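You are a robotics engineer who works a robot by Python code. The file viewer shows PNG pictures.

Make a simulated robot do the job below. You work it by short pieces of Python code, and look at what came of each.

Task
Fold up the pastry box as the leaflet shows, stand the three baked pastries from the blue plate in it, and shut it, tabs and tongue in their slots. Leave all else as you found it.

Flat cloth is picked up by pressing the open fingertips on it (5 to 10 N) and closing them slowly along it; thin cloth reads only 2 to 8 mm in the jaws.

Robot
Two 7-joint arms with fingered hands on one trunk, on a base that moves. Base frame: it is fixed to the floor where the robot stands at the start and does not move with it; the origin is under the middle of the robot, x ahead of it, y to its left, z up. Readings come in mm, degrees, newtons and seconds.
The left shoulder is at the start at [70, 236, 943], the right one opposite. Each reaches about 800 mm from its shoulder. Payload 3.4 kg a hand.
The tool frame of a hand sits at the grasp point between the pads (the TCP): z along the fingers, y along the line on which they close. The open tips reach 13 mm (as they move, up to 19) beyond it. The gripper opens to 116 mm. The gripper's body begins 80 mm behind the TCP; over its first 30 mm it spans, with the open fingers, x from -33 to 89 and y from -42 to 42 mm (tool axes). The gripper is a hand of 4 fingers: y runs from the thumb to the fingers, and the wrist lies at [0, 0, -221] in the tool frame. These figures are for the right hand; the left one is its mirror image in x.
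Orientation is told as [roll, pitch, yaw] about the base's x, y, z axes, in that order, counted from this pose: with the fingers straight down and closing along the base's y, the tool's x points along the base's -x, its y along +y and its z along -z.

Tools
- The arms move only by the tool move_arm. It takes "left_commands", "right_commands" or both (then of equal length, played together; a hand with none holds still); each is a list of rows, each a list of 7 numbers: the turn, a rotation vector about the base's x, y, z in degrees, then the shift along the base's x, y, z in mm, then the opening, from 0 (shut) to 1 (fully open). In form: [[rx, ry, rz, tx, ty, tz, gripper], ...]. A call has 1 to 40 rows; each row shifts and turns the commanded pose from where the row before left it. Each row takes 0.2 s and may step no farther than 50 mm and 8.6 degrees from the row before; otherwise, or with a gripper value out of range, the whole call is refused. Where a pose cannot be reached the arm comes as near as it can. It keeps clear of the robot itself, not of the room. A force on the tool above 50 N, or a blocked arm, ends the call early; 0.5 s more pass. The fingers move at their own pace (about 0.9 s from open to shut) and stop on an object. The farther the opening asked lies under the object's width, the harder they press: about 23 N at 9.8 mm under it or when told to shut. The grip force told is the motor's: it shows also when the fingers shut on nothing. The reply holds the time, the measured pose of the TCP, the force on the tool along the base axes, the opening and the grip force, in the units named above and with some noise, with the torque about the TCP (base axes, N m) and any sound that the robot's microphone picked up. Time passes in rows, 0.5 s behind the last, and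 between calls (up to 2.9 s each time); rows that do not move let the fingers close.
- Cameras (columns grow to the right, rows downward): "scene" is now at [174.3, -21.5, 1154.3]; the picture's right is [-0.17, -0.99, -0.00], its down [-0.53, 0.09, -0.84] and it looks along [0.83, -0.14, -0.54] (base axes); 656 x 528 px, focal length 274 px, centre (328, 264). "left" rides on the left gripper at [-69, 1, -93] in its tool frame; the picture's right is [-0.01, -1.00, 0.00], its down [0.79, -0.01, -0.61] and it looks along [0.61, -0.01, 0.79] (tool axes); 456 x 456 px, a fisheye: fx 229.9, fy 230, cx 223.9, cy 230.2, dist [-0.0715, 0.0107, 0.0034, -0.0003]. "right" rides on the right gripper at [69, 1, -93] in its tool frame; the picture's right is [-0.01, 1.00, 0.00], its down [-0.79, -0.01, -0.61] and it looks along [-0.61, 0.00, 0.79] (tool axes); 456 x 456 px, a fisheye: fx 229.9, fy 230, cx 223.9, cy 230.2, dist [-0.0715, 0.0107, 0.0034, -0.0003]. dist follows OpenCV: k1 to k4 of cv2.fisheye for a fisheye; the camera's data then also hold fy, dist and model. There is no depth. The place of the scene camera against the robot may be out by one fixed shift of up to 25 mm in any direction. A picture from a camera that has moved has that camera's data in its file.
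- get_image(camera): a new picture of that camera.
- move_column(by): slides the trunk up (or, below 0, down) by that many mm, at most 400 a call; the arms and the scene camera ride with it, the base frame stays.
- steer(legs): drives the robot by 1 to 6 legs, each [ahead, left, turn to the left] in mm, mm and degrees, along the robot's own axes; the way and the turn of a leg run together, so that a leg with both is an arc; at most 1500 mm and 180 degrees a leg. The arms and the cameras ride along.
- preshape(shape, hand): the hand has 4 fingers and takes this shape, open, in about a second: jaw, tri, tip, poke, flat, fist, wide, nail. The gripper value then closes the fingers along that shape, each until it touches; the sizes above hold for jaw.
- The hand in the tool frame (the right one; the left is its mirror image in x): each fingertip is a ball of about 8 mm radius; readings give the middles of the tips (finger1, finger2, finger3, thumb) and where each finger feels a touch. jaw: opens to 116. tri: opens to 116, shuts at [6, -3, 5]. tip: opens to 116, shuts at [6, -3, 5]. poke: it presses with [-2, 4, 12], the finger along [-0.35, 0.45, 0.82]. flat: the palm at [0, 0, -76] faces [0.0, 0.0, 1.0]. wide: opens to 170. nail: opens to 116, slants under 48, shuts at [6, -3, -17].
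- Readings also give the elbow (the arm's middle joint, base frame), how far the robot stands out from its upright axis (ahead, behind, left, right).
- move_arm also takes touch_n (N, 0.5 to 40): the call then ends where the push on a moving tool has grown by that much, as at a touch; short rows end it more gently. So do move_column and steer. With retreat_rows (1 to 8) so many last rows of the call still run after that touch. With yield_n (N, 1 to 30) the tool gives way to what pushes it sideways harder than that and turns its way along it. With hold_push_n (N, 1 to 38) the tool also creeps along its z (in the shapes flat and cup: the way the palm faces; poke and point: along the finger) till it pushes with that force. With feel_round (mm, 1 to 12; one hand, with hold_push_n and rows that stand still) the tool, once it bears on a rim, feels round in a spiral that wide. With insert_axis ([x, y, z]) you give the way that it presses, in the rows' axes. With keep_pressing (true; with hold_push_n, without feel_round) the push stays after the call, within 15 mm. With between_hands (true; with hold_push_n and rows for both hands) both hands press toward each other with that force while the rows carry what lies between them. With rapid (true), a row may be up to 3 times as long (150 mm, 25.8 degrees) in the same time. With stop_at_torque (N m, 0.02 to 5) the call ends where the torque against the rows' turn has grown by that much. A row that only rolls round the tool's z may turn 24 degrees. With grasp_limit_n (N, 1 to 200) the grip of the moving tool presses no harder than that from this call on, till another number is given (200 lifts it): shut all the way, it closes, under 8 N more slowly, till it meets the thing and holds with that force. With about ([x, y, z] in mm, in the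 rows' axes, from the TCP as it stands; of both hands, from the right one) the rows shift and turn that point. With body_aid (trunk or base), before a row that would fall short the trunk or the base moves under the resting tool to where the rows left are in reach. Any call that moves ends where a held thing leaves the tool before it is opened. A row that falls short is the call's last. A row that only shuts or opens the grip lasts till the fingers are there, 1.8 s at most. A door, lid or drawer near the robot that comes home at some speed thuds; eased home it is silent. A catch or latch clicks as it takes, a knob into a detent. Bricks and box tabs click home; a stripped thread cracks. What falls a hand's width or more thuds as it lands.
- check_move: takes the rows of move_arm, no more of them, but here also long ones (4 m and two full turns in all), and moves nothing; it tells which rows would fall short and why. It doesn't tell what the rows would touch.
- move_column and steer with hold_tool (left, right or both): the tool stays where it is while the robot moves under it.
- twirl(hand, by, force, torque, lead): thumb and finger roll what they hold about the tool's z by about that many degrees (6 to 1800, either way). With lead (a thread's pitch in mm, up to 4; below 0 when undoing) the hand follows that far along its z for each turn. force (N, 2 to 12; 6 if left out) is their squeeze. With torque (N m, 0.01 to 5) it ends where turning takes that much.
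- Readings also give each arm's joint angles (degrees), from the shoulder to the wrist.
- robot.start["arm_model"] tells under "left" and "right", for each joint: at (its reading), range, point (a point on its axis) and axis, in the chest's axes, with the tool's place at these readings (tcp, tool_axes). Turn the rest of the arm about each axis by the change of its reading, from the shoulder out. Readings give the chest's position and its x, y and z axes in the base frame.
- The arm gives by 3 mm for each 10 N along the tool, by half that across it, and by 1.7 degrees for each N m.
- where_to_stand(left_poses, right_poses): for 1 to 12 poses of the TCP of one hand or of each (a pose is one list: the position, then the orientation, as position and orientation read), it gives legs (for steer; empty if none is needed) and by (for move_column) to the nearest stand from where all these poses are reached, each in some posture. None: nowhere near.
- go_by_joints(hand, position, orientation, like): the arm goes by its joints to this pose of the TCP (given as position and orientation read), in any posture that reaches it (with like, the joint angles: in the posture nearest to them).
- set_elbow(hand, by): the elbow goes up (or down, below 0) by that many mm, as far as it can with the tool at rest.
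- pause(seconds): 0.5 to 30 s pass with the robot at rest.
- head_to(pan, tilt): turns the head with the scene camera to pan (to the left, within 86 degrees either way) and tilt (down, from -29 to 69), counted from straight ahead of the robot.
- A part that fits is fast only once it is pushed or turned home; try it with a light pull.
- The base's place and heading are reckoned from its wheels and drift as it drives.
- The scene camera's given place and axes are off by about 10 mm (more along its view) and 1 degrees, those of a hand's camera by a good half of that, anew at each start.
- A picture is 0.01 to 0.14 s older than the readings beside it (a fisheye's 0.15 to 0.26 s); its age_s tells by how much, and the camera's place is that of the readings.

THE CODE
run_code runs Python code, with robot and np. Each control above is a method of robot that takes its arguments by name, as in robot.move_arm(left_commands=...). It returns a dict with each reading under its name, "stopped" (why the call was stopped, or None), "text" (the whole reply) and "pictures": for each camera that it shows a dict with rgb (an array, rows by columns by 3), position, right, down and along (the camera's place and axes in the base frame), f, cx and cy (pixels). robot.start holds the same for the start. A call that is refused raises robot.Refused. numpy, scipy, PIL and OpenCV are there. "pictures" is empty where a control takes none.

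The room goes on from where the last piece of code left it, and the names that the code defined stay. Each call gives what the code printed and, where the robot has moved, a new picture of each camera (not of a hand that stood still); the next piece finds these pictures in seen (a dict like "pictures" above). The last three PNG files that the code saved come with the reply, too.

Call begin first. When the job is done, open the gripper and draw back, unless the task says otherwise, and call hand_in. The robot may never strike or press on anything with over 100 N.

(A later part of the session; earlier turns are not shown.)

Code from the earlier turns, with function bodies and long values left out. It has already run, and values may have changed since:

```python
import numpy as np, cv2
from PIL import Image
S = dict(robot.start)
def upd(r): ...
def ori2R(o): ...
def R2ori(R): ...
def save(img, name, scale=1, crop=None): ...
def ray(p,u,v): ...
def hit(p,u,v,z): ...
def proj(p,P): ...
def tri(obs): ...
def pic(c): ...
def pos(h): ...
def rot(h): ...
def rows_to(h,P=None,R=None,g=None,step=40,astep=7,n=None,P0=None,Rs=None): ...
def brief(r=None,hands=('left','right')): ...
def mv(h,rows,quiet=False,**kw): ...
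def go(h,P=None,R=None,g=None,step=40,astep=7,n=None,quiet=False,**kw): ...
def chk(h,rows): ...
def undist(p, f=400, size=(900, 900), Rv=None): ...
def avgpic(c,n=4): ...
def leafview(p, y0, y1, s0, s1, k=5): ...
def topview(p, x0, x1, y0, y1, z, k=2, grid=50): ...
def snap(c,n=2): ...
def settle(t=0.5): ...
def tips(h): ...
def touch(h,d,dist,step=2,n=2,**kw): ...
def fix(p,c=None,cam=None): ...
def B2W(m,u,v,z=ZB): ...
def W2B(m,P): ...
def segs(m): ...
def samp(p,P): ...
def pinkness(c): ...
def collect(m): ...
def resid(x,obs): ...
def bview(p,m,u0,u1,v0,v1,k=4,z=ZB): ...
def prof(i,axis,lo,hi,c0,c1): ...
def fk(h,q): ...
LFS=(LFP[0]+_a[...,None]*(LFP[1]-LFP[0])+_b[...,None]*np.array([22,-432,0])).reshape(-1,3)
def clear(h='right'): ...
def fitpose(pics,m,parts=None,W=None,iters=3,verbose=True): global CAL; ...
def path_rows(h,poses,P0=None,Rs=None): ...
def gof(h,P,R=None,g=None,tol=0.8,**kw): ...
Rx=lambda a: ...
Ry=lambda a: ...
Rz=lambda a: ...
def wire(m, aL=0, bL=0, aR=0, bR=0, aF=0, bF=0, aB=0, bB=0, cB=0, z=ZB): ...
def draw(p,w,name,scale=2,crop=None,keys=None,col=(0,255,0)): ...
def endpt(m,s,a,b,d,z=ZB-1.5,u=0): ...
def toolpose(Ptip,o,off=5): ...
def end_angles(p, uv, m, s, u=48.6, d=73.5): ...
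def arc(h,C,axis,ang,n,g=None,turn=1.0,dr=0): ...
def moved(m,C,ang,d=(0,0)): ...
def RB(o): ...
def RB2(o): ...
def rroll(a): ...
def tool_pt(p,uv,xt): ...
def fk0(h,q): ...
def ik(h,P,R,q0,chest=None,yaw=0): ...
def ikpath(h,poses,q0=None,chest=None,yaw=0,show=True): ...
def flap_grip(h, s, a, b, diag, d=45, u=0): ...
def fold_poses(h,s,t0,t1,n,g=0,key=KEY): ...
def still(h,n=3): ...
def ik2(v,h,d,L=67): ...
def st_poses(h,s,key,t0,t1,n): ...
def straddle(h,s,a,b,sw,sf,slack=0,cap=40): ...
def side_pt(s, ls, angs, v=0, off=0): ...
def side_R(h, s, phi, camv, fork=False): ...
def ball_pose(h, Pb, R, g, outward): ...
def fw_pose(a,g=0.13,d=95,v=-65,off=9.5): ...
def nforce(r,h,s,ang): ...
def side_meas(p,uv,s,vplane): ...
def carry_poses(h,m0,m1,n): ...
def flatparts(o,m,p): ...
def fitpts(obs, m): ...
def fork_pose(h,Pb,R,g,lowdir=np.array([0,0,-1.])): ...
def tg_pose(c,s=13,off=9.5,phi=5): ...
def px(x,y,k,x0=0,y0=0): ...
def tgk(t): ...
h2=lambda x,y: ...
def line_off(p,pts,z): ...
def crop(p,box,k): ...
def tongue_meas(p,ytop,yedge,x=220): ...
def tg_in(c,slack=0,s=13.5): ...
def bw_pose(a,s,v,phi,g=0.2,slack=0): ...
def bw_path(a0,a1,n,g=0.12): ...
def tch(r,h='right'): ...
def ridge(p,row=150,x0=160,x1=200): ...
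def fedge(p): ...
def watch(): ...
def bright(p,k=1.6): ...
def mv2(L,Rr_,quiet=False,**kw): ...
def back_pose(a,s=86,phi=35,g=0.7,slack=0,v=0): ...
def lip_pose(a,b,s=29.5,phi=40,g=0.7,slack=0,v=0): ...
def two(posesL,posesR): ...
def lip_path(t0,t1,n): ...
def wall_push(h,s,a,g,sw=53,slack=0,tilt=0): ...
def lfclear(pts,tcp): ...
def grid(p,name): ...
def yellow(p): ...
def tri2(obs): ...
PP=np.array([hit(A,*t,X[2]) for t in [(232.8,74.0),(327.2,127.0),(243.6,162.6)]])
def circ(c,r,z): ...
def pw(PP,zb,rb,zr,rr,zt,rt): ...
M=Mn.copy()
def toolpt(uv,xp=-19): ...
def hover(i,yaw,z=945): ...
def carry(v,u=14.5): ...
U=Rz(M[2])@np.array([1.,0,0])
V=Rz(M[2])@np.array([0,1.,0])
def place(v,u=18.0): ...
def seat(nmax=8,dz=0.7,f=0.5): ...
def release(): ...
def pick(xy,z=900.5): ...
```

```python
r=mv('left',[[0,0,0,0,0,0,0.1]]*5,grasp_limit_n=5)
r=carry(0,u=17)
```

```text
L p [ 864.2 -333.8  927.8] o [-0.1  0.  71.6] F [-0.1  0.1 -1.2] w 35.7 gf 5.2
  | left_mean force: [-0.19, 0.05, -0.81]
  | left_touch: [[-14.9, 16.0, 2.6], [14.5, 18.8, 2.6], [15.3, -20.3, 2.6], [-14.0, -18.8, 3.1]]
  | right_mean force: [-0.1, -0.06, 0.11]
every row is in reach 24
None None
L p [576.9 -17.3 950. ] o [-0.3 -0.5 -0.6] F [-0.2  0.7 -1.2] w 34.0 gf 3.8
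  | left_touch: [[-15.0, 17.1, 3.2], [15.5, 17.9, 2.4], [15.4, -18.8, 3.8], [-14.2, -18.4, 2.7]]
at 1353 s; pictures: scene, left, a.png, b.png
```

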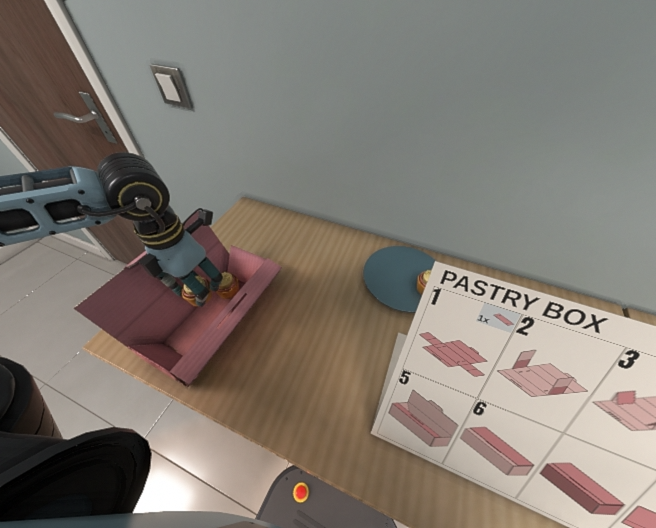

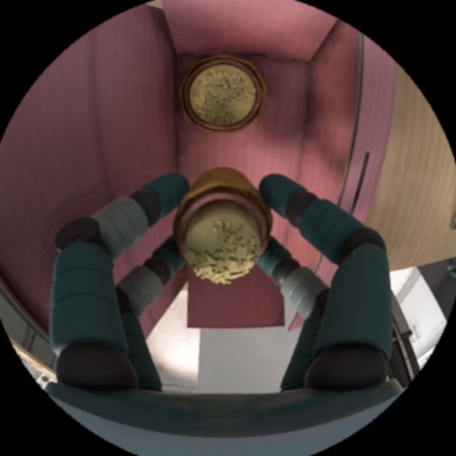

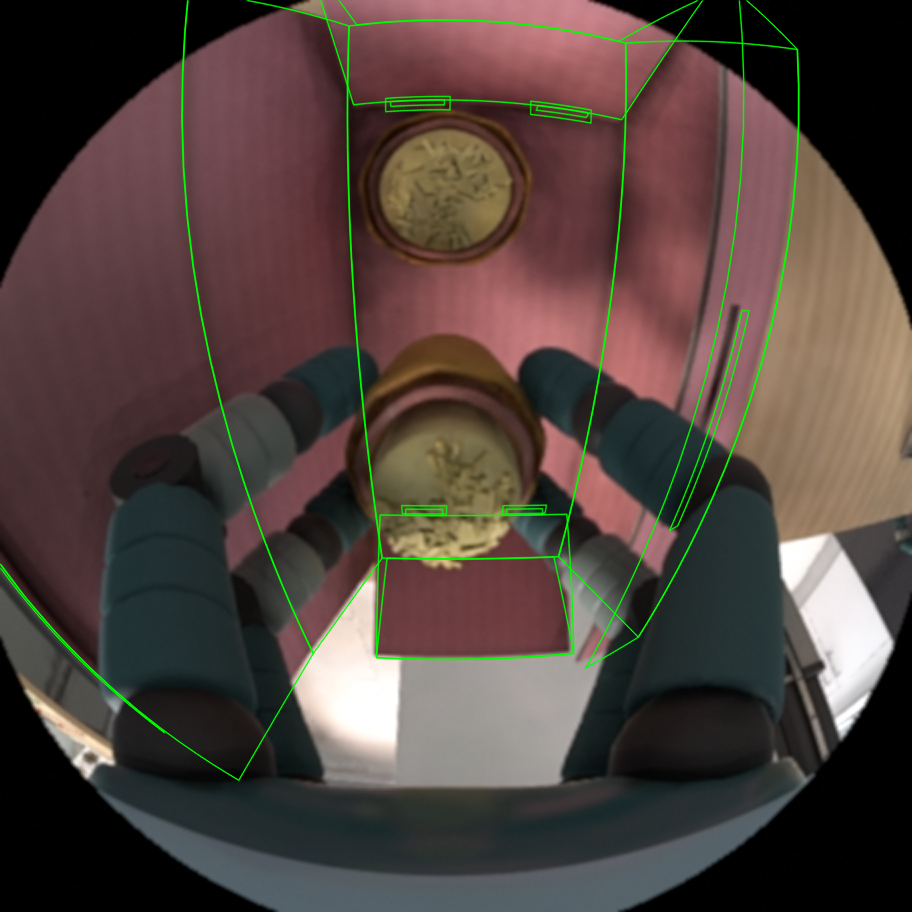

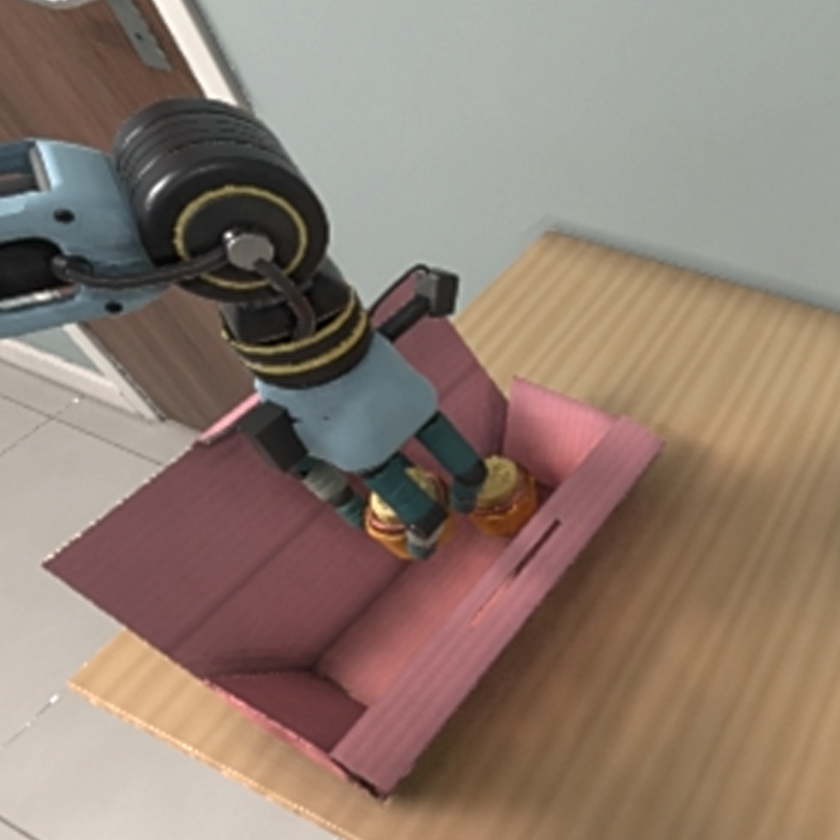

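```python
def place(v,u=17.5):
    P=B2W(M,u,v,950); R=ori2R([0,0,M[2]-90])
    r=gof('left',np.r_[P[:2],935],R,0.1,step=6)
    r=go('left',np.r_[P[:2],902],R,0.1,step=3,touch_n=2)
    if r['stopped']: return False
    settle(0.5); r=go('left',np.r_[P[:2],897],R,0.1,n=3,quiet=True); r=settle(0.8); print(pos('left'),r['left_mean force'])
    f0=r['left_mean force'][2]
    return seat(12,0.9,max(f0+1.0,0.35))
ok=place(0)
pl=snap('left',3); draw(bright(pl,1.4),None,'c.png',2)
if ok: r=release()
```

```text
L p [573.9 -15.6 936.9] o [ 0.1  0.2 -0.7] F [-0.3 -0.1 -1.3] w 34.1 gf 2.9
  | left_touch: [[-15.9, 16.9, 3.2], [14.8, 18.5, 2.3], [15.1, -18.5, 3.9], [-14.8, -17.9, 2.2]]
L p [576.1 -17.8 900.5] o [ 0.4 -0.1 -0.7] F [-0.6  0.3 -0.6] w 34.1 gf 3.3
  | left_touch: [[-14.5, 16.5, 3.0], [15.6, 17.8, 3.1], [15.3, -18.7, 4.9], [-14.9, -17.8, 2.5]]
[575.7 -17.6 898.2] [-0.26, 0.08, -0.4]
0 [574.6 -16.3 898.1] [-0.17, 0.01, -0.47] xxxx 34.6 None
1 [575.  -17.5 896.1] [-0.35, 0.18, -0.26] xxxx 34.6 None
2 [575.3 -17.6 895.8] [0.08, -0.12, -0.83] xxxx 34.6 None
3 [574.5 -16.8 894.8] [-0.58, -0.07, -0.61] xxxx 34.6 None
4 [576.  -16.7 892.3] [-0.17, -0.09, -0.56] xxxx 33.9 None
5 [576.2 -16.9 892.1] [0.08, -0.39, -0.68] xxxx 34.2 None
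6 [574.8 -18.2 891.4] [0.03, 0.53, 0.93] xxxx 34.1 None
---- 49.2 [0.1, 0.21, 0.23] None
L p [575.2 -17.3 940. ] o [-0.4  0.  -0.7] F [-0.7 -0.5  0.2] w 49.2 gf 0.1
None
at 1376 s; pictures: scene, left, c.png, a.png, b.png
```

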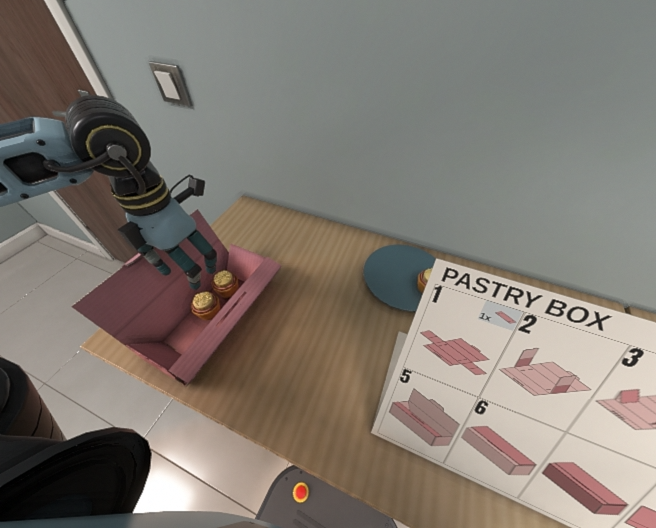

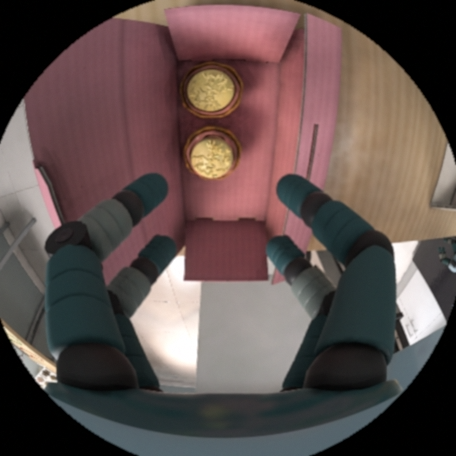

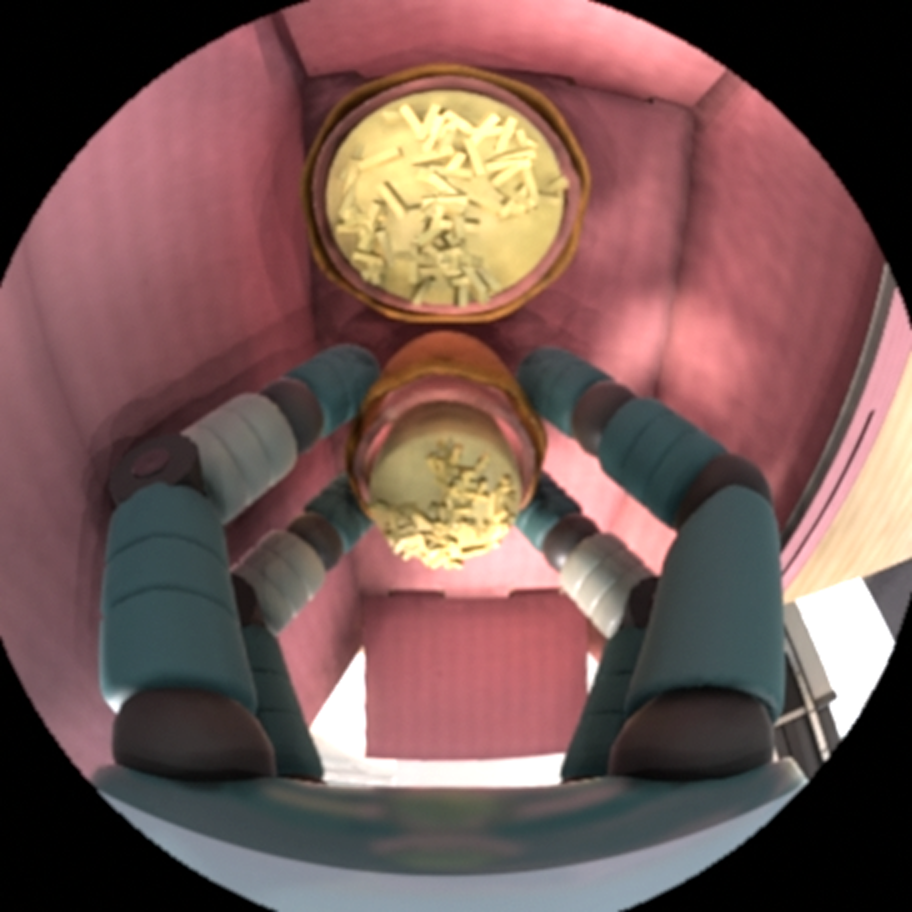

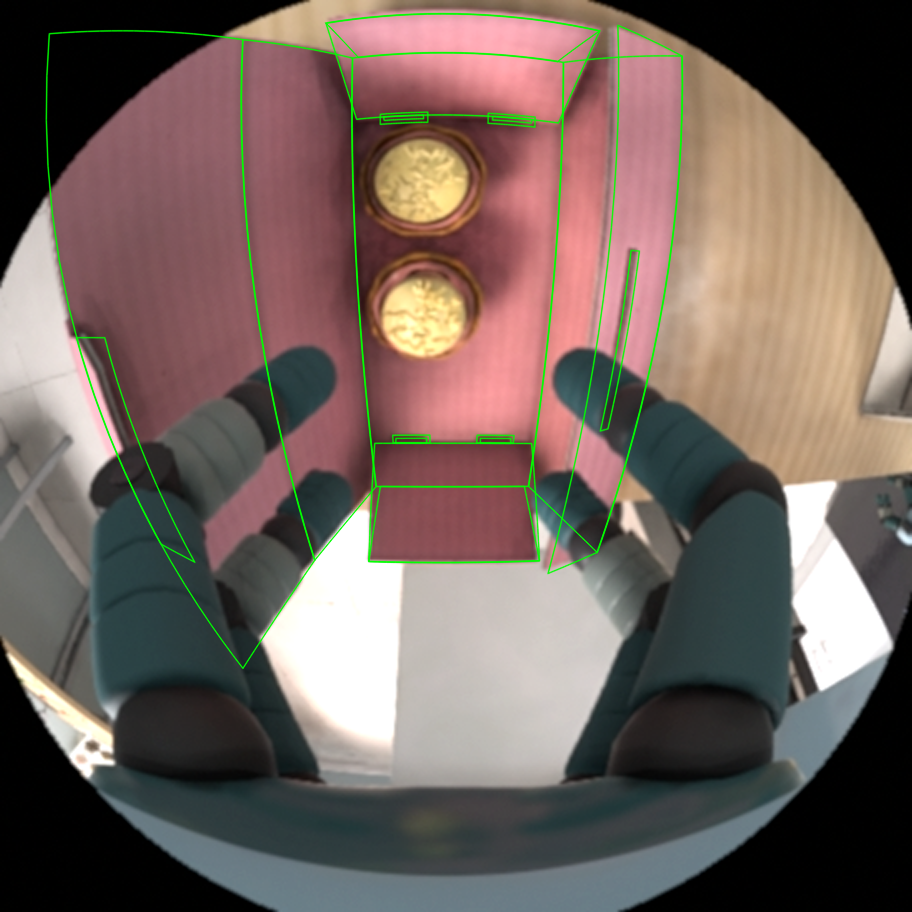

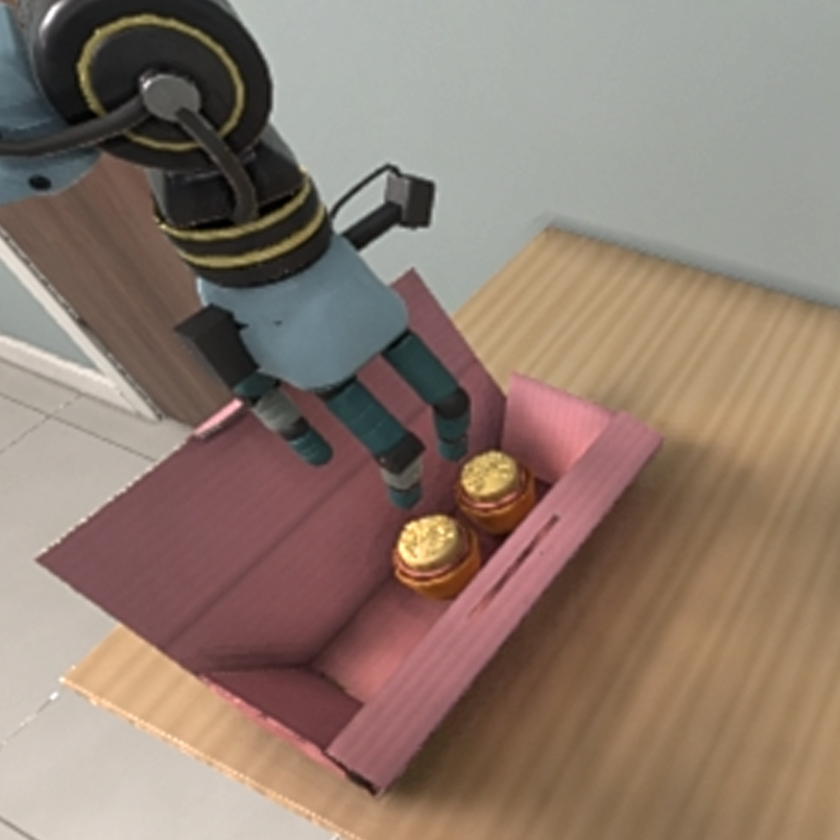

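```python
LFS0=LFS.copy(); LFS=LFS0+np.array([0,-11,0])
for z in (985,900):
    Pt=np.r_[PP[1,:2],z]; q,e,pts=ik('left',Pt,ori2R([0,0,10]),[82,5,-77,41,-104,92,-40]); print(np.round(q),e,pts[3].round(),lfclear(pts,Pt))
r=mv('left',path_rows('left',[(np.array([720,-200,1010.]),ori2R([0,0,10]),0.48),(np.array([815,-340,1000.]),ori2R([0,0,10]),0.48)]),quiet=True); clear('left')
```

```text
[ 88.  -4. -81.  41. -98.  95. -35.] 0.039688385164367006 [ 594. -225. 1185.] [187. 115. 175.]
[  79.   -5.  -83.   38. -103.   87.  -37.] 0.0405442733679881 [ 589. -232. 1144.] [174.  88. 175.]
left axis dist to leaflet (upper, fore, hand) [269. 169. 168.] elbow [597.2, -131.8, 1170.7] q [83.9, 15.5, -74.3, 66.2, -101.3, 100.4, -30.9]
at 1379 s; pictures: scene, left
```

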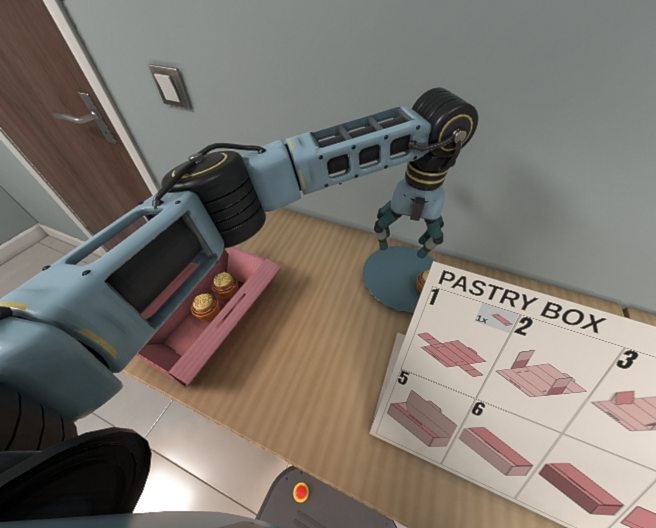

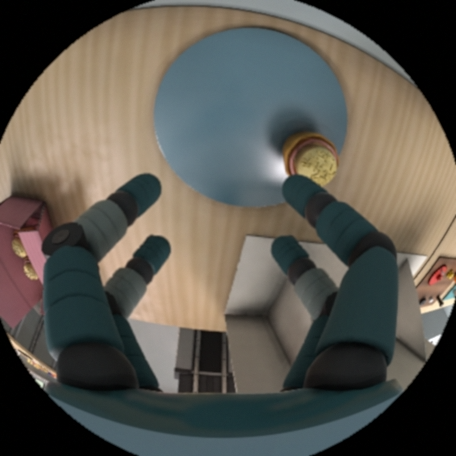

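```python
r=upd(robot.move_column(by=70)); print(r['stopped'],S['chest position'],pos('left'))
for z in (985,900):
    Pt=np.r_[PP[1,:2],z]; q,e,pts=ik('left',Pt,ori2R([0,0,10]),S['left_joint angles']); print(np.round(q),e,pts[3].round(),lfclear(pts,Pt))
r=go('left',np.array([815,-350,1000.]),quiet=True)
ph=hover(1,10)
```

```text
None [257.0, -415.2, 1265.0] [ 815.8 -341.5 1069.2]
[  80.   -4.  -83.   40. -102.   88.  -36.] 0.03551823990395934 [ 592. -227. 1224.] [201. 126. 175.]
[  72.  -12.  -84.   24. -106.   78.  -43.] 0.19235264513044967 [ 575. -264. 1190.] [163.  76. 174.]
every row is in reach
L p [ 828.6 -418.2  943.9] o [ 0.1 -0.1  9.7] F [ 0.   0.5 -0.3] w 55.0 gf 0.1
left axis dist to leaflet (upper, fore, hand) [189. 104. 173.] elbow [589.5, -230.9, 1202.3] q [75.6, -4.8, -81.2, 38.7, -106.9, 84.8, -37.1]
at 1385 s; pictures: scene, right, left, a.png
```

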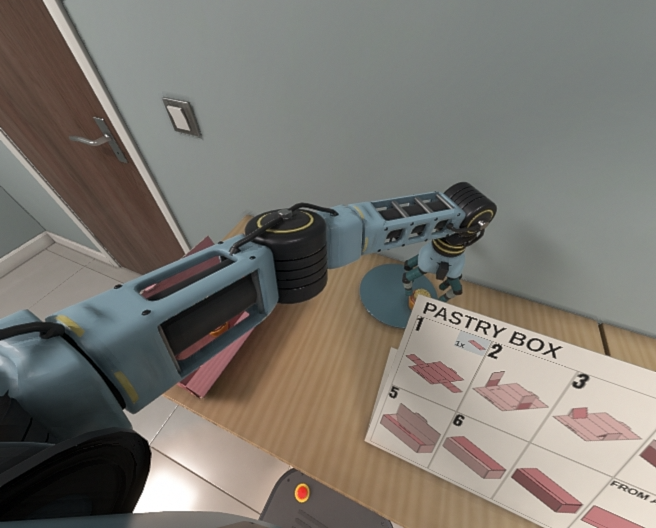

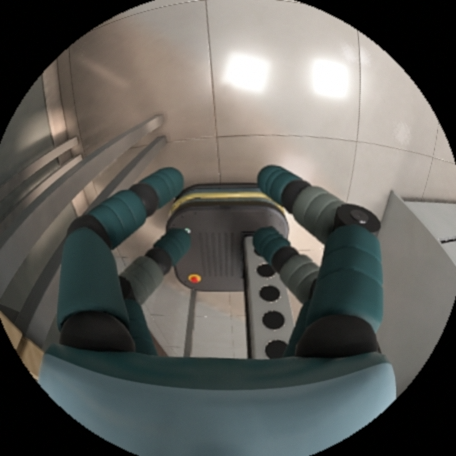

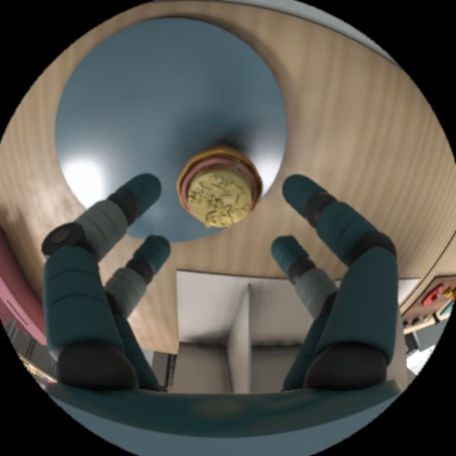

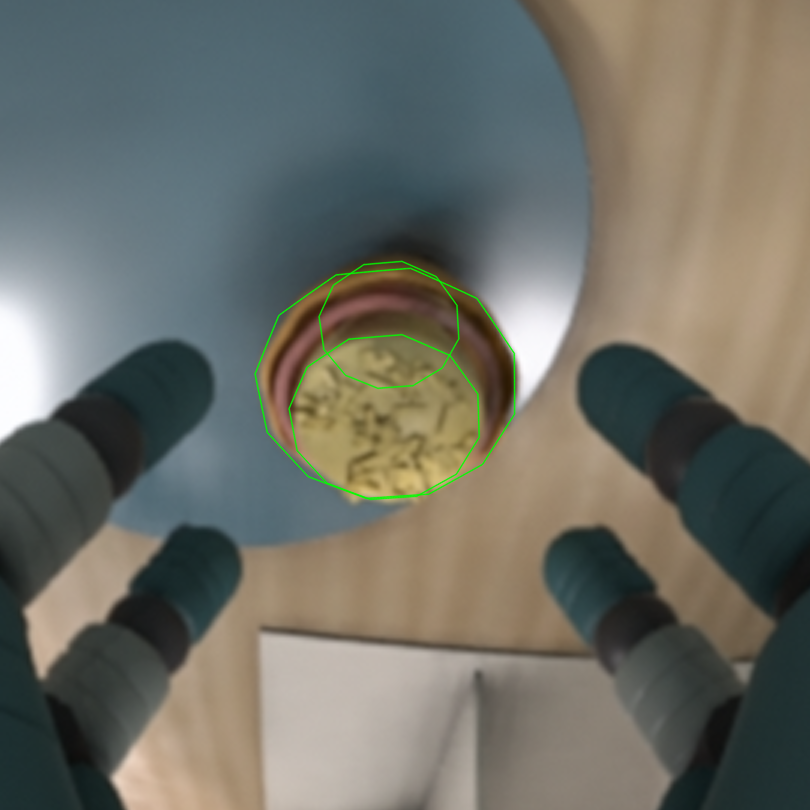

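```python
r=upd(robot.move_column(by=-75,hold_tool='left')); print(r['stopped'],S['chest position'],pos('left')); clear('left')
r=pick(np.array([829.0,-417.2])); clear('left')
```

```text
None [257.0, -415.9, 1190.5] [ 829.2 -418.5  944.6]
left axis dist to leaflet (upper, fore, hand) [185. 100. 172.] elbow [594.2, -219.4, 1159.0] q [81.5, -2.5, -76.9, 44.5, -105.7, 93.1, -34.6]
L p [ 828.7 -417.2  935.7] o [-0.1  0.4  9.6] F [ 0.4 -0.2 -0.6] w 55.0 gf 0.2
L p [ 828.  -415.4  898.9] o [-0.3 -0.1  9.6] F [ 0.3  0.1 -0.6] w 55.0 gf 0.1
L p [ 828.  -415.5  898.8] o [-0.4 -0.1  9.6] F [-0.4 -0.5  0. ] w 35.1 gf 3.2
  | left_mean force: [-0.01, -0.06, -0.03]
  | left_touch: [[-14.1, 17.7, 3.8], [15.1, 18.7, 3.5], [14.6, -17.9, 3.2], [-15.3, -20.8, 3.0]]
  | right_mean force: [-0.07, 0.08, -0.05]
None
L p [ 827.4 -416.3  923.1] o [-0.3 -0.1  9.6] F [-0.1  0.1 -0.2] w 34.9 gf 3.9
  | left_mean force: [-0.13, 0.19, -0.46]
  | left_touch: [[-15.0, 16.1, 3.1], [14.6, 17.3, 3.9], [14.4, -18.1, 3.5], [-15.1, -19.4, 3.0]]
  | right_mean force: [0.19, 0.27, 0.03]
None
left axis dist to leaflet (upper, fore, hand) [189.  99. 170.] elbow [592.6, -212.3, 1147.5] q [79.5, -1.2, -78.0, 46.2, -106.0, 90.9, -34.1]
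at 1397 s; pictures: scene, right, left, a.png
```

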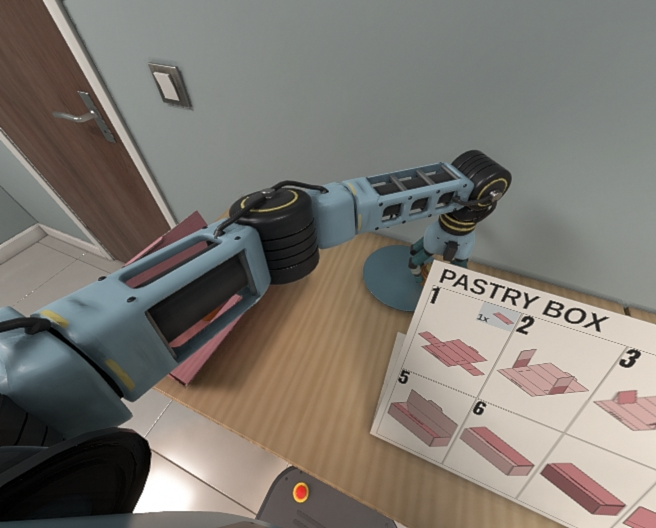

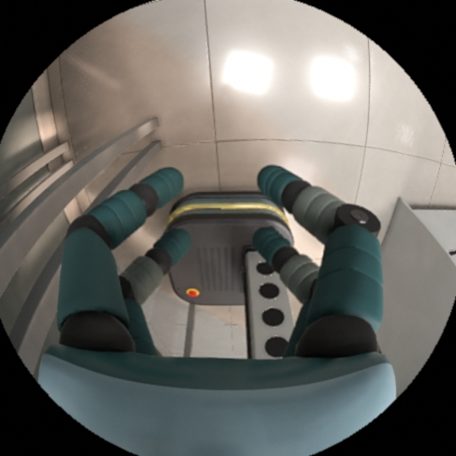

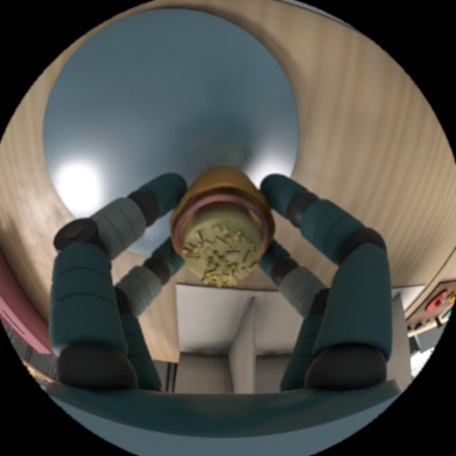

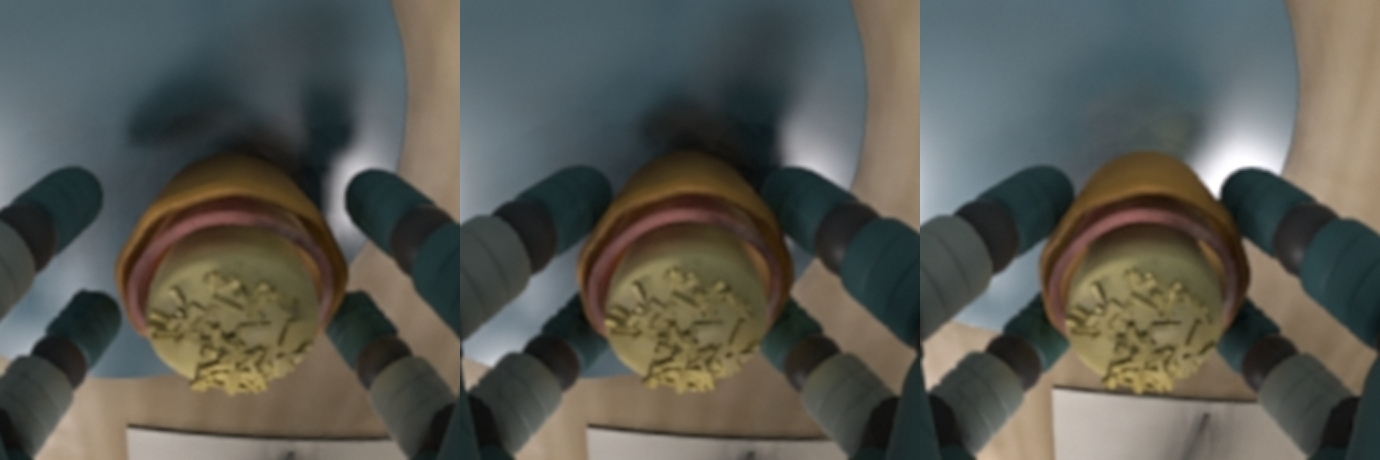

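```python
import inspect
print(M, U, V)
print(pos('left'), pos('right'))
```

```text
[574.7 -34.2  89.3 133.9 158.1 206.2  48.6  95.3  26.  144. ] [0. 1. 0.] [-1.  0.  0.]
[ 827.4 -416.3  923.1] [ 253.  -937.   694.6]
at 1397 s; pictures: none, as the robot has not moved
```

```python
r=carry(62,u=17.5)
print(pos('left'), tch(r,'left'), S['left_grip_width'])
```

```text
every row is in reach 22
None None
L p [512.4 -16.5 948.8] o [ 0.   0.  -0.6] F [-0.2 -0.3 -1.2] w 34.2 gf 3.7
  | left_touch: [[-15.3, 16.2, 3.4], [14.8, 17.5, 2.1], [15.0, -16.5, 3.3], [-14.7, -19.4, 2.9]]
[512.4 -16.5 948.8] xxxx 34.2
at 1406 s; pictures: scene, left, a.png, b.png
```

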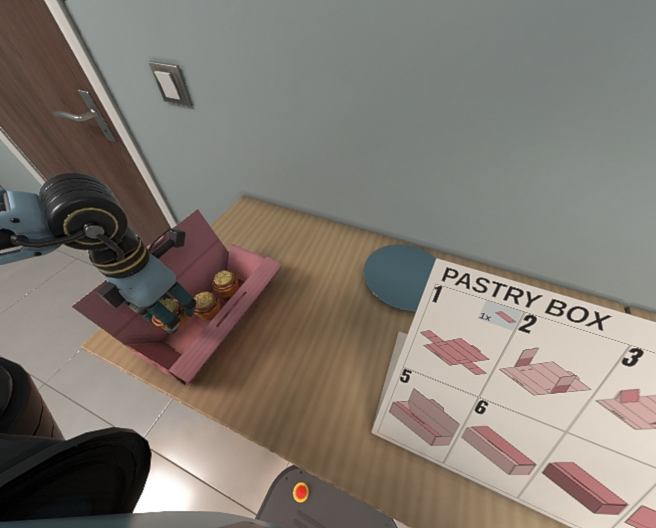

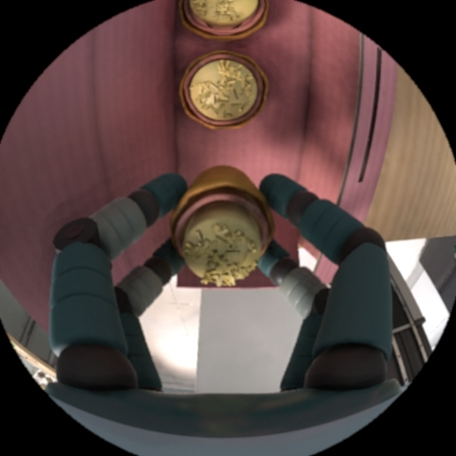

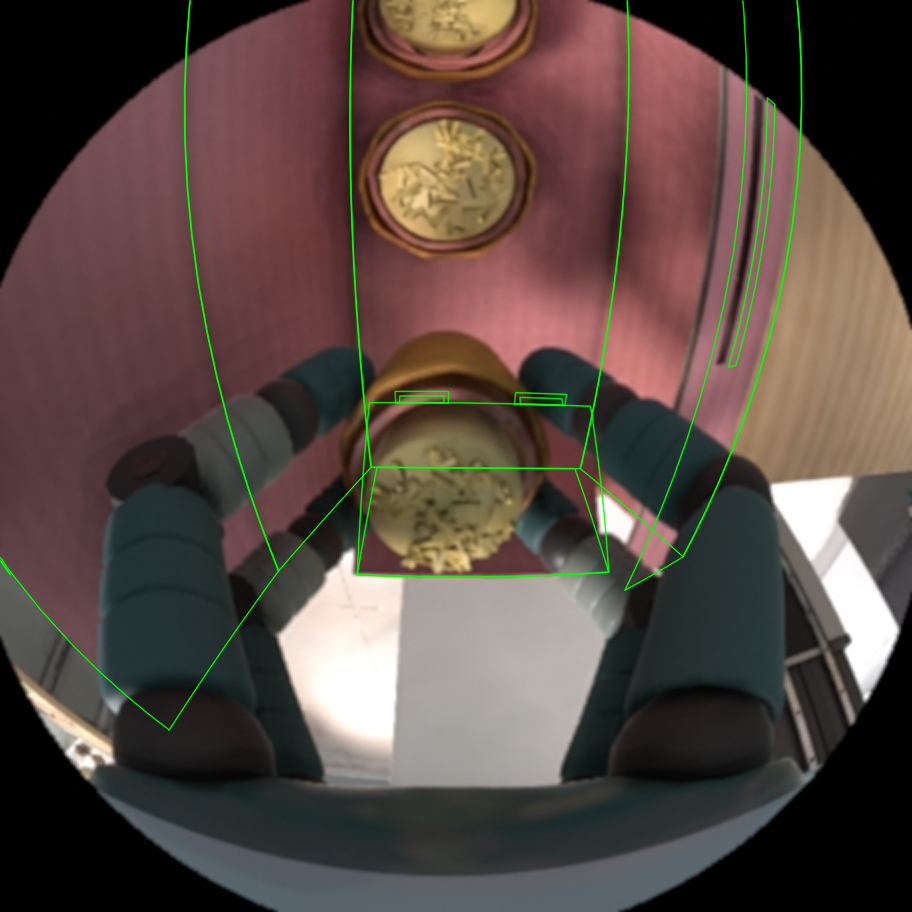

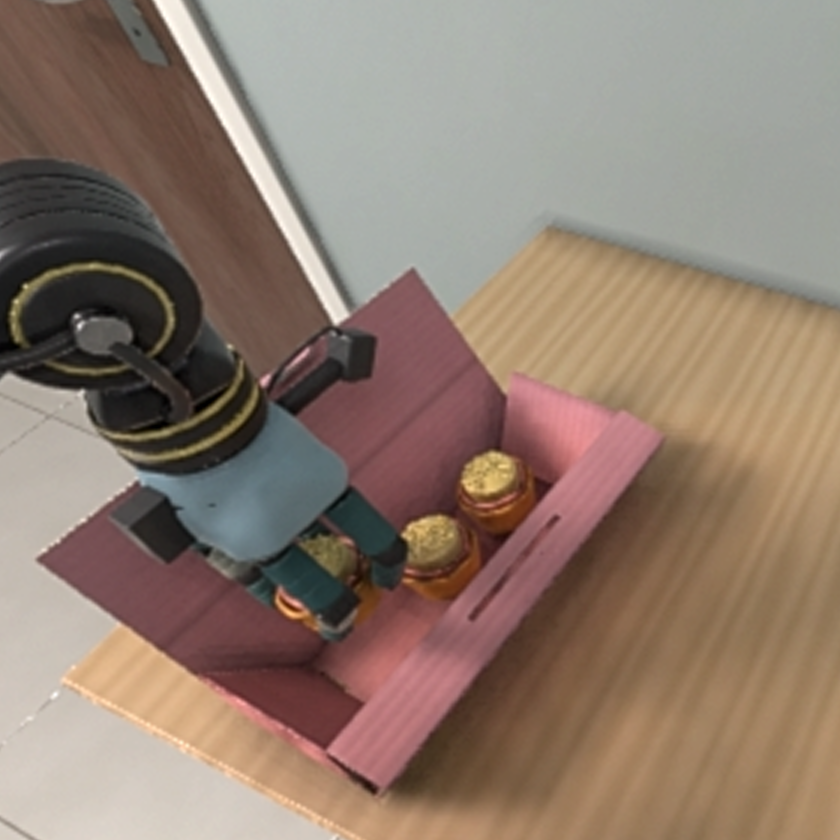

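```python
ok=place(62)
print(ok,pos('left'))
```

```text
L p [511.9 -16.3 937.2] o [ 0.   0.  -0.6] F [-0.4  0.3 -0.4] w 34.1 gf 3.9
  | left_touch: [[-15.2, 16.2, 3.0], [15.6, 18.1, 2.4], [14.7, -17.0, 2.8], [-15.3, -18.6, 3.2]]
L p [515.5 -16.3 902.7] o [ 0.   0.  -0.6] F [-0.3 -0.8 -0.5] w 36.0 gf 2.8
  | left_touch: [[-15.1, 17.3, 3.1], [15.6, 17.7, 2.7], [15.2, -17.1, 3.1], -]
[512.6 -15.2 895.7] [0.14, -0.04, -0.35]
0 [512.8 -15.5 894.7] [0.35, -0.11, -0.72] xxxx 34.8 None
1 [512.9 -16.5 894.4] [0.24, 0.17, -0.81] xxxx 34.8 None
2 [512.8 -14.6 892.5] [-0.05, -0.16, -0.81] xxxx 34.8 None
3 [514.  -14.3 891.9] [0.02, -0.08, -0.86] xxxx 34.8 None
4 [514.  -14.5 891.7] [0.18, -0.14, -0.67] xxxx 34.8 None
5 [513.8 -15.9 890.1] [-0.19, -0.31, -0.7] xxxx 34.8 None
6 [512.3 -17.1 889.3] [-0.13, 0.01, 0.39] xxxx 34.9 None
7 [512.3 -17.2 889.3] [-0.06, 0.16, 0.11] xxxx 34.9 None
8 [511.3 -16.  888. ] [0.27, -0.08, 1.25] xxx- 34.9 None
True [511.3 -16.  888. ]
at 1424 s; pictures: scene, left
```

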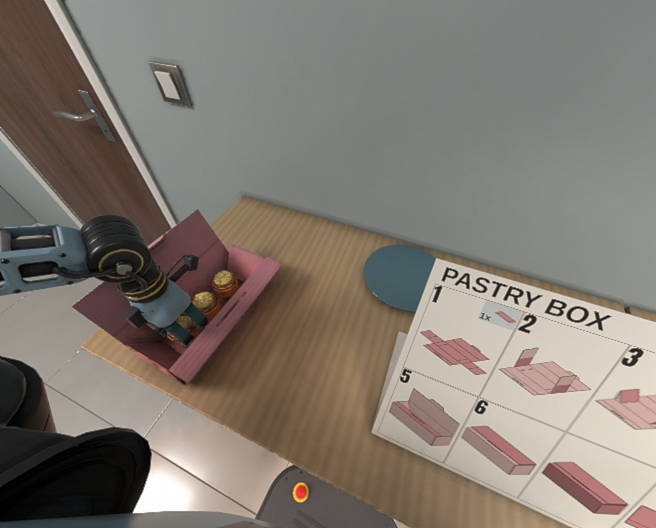

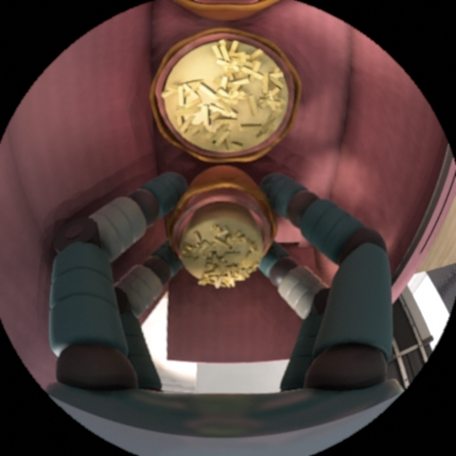

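```python
r=release()
print(pos('left'), r['stopped'])
```

```text
---- 49.4 [0.02, 0.05, 0.34] None
L p [512.5 -17.3 934.4] o [ 0.   0.  -0.6] F [-0.4  0.1 -0.3] w 49.4 gf 0.1
None
[ 512.   -25.9 1010.7] None
at 1431 s; pictures: scene, left, a.png, b.png
```

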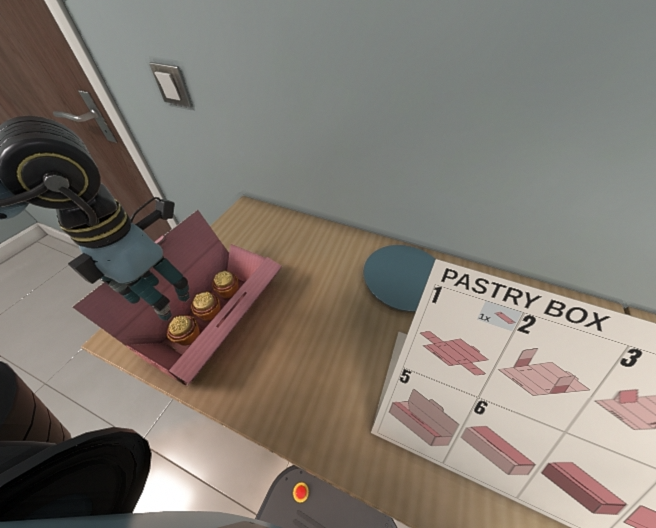

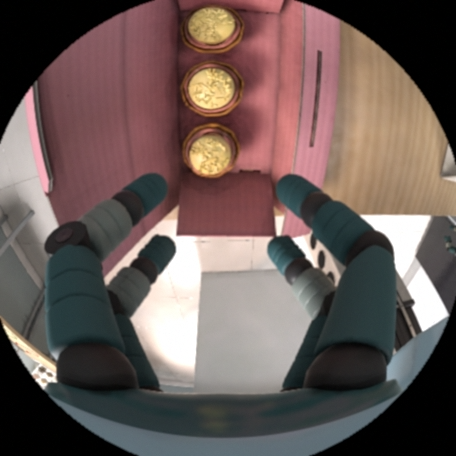

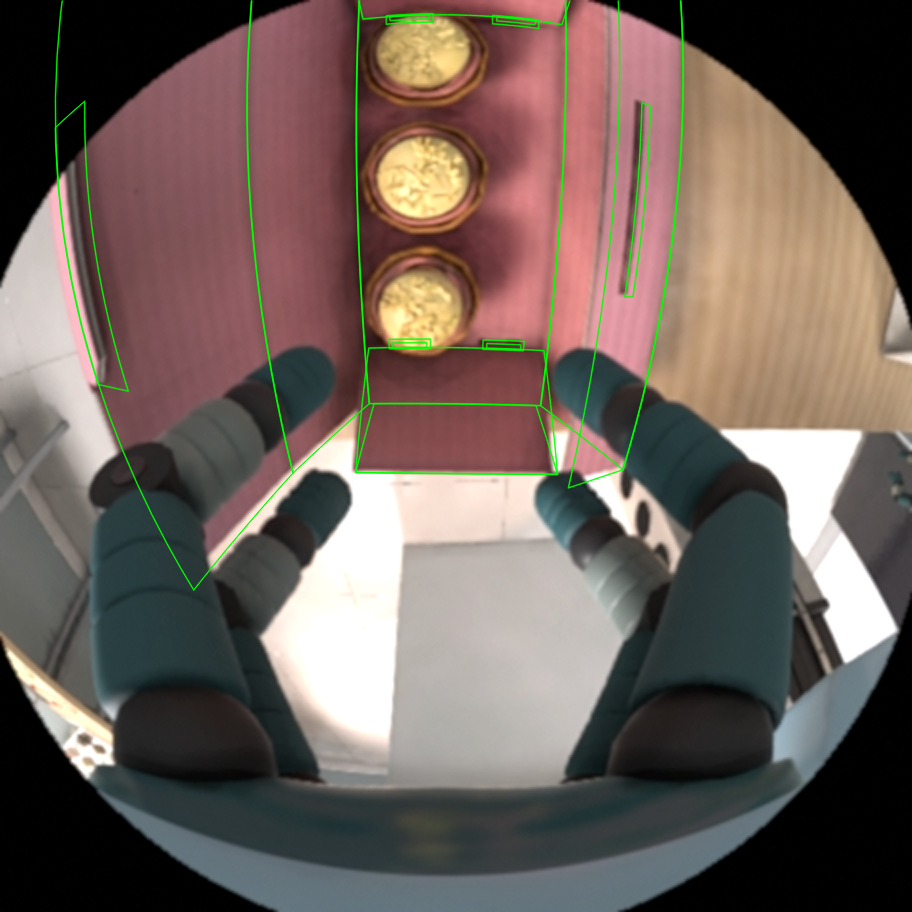

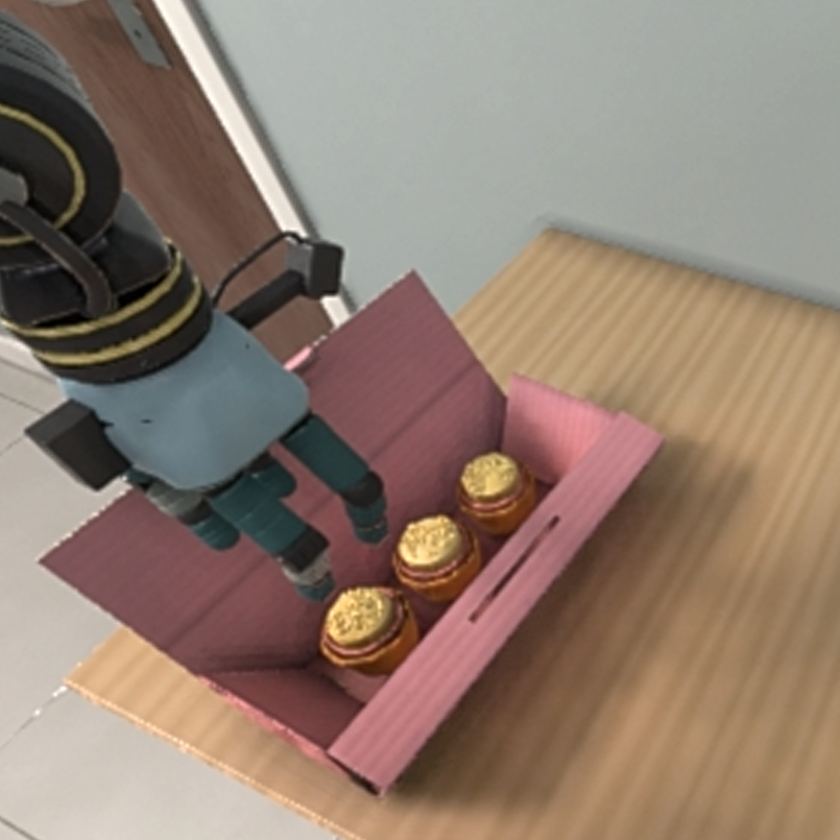

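```python
pl=snap('left',5)
draw(bright(pl,1.6),None,'a.png',6,crop=(160,140,300,260))
```

```text
at 1431 s; pictures: a.png
```

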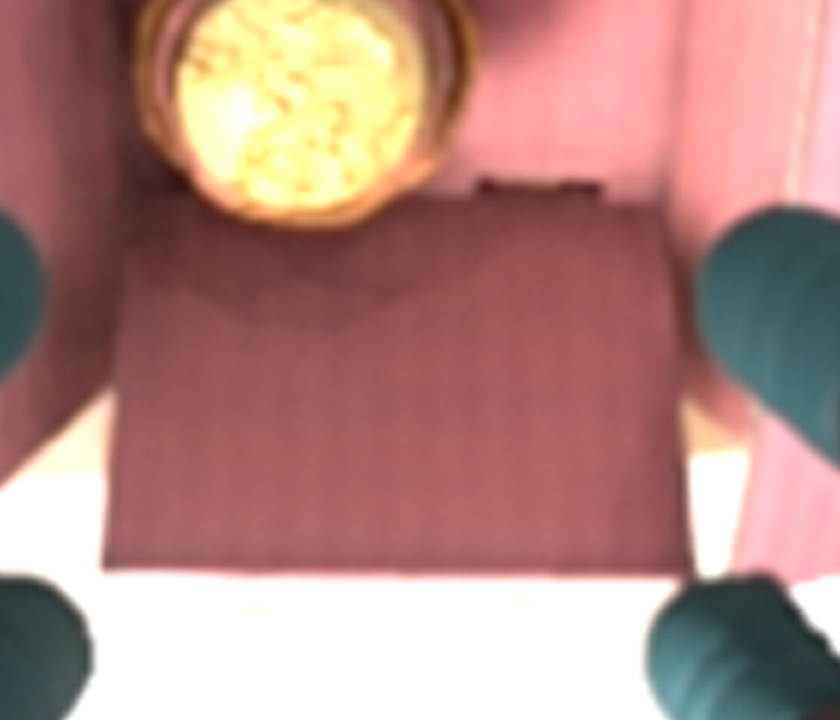

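```python
r=go('left',pos('left')+np.array([0,0,45.]),step=20,quiet=True)
r=upd(robot.steer(legs=[[-320,0,0]])); print(r['stopped'],r.get('heard')); print(r['text'][:1500])
```

```text
None None
t: 1434.4
left_position: [188.0, -29.5, 1053.1]
left_orientation: [0.0, 0.1, -0.8]
left_ft_force: [1.0, -1.1, -0.4]
left_ft_torque: [0.01, -0.01, -0.01]
left_grip_width: 49.3
left_gripper_force: 0.1
left_shape: jaw
left_fingertips: [[-18.9, 33.1, 4.9], [19.1, 33.2, 5.1], [18.4, -32.7, 4.5], [-18.2, -33.0, 5.2]]
left_joint angles: [76.9, 117.1, -59.6, 139.9, -71.8, 97.1, -64.9]
left_elbow: [-98.6, 75.1, 1230.7]
right_position: [-74.7, -936.3, 696.0]
right_orientation: [-0.1, 0.2, 89.7]
right_ft_force: [-0.3, 0.6, -1.1]
right_ft_torque: [0.01, 0.01, -0.01]
right_grip_width: 34.5
right_gripper_force: 0.1
right_shape: jaw
right_fingertips: [[19.0, 26.3, 5.0], [-19.0, 25.3, 4.3], [-19.5, -25.2, 5.4], [19.4, -24.9, 5.0]]
right_joint angles: [63.4, 116.3, -147.1, 103.7, -104.8, 8.5, -7.0]
right_elbow: [-110.0, -902.0, 1215.5]
trunk travel left (down, up): [-698.0, 242.0]
robot x, y, heading: [-70.5, -414.3, -0.6]
stands out: [353.0, 263.0, 560.0, 617.0]
chest position: [-69.0, -414.9, 1190.4]
chest axes: [[1.0, -0.005, -0.0019], [0.005, 1.0, 0.0003], [0.0019, -0.0003, 1.0]]
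head pan, tilt: [25.0, 50.0]
at 1434 s; pictures: scene, right, left
```

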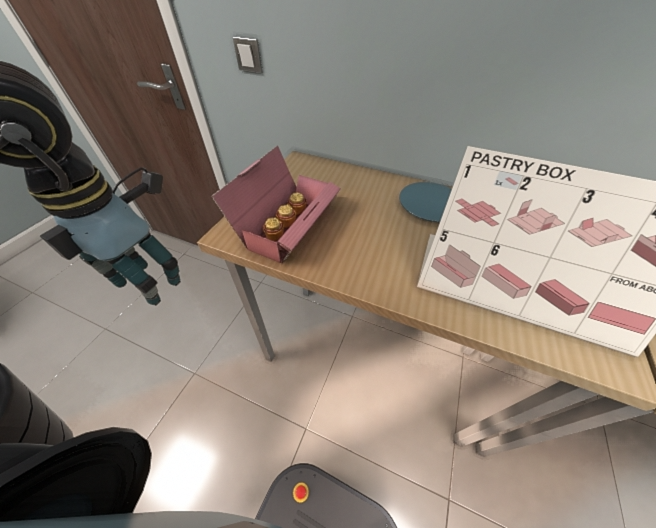

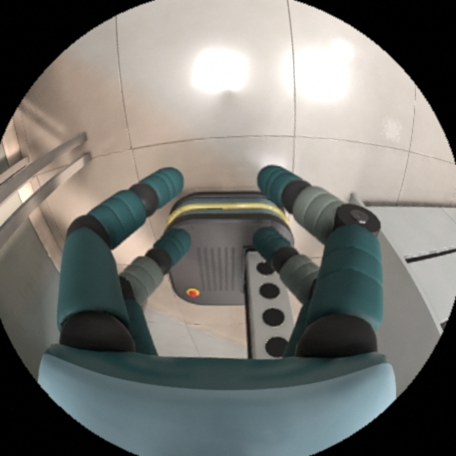

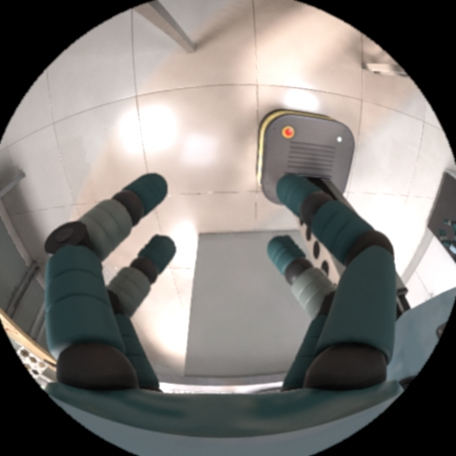

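```python
r=upd(robot.head_to(pan=0,tilt=35))
ps=snap('scene',4)
draw(ps,None,'a.png',4,crop=(270,150,560,420))
r=upd(robot.steer(legs=[[0,390,0]])); print(r['stopped'],r.get('heard'),r['robot x, y, heading'])
r=upd(robot.head_to(pan=0,tilt=50))
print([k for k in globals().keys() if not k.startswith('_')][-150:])
```

```text
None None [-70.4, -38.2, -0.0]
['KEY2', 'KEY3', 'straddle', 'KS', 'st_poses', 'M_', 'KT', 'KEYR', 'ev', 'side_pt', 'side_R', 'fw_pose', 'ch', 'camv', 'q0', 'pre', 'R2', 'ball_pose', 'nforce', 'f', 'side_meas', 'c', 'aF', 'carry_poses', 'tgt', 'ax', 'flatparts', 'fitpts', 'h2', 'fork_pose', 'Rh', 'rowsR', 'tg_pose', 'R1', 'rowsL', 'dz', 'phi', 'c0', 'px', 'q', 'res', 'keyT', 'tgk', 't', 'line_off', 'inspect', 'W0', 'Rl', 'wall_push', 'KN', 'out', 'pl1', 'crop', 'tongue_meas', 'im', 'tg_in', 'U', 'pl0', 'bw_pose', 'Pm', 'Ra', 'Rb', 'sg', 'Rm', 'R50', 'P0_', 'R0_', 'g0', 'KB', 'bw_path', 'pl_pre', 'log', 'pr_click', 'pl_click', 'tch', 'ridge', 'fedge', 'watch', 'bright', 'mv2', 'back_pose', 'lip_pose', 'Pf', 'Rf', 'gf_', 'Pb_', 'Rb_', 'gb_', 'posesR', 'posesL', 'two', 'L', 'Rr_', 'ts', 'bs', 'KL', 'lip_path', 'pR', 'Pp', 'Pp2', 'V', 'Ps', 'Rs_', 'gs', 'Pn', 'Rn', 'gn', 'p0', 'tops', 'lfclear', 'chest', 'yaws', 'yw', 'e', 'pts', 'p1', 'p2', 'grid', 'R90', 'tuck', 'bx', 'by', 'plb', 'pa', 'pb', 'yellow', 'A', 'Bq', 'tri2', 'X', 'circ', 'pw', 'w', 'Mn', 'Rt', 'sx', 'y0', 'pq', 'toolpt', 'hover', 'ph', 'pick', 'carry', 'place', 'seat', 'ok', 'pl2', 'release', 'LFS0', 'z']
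at 1439 s; pictures: scene, right, left, a.png
```

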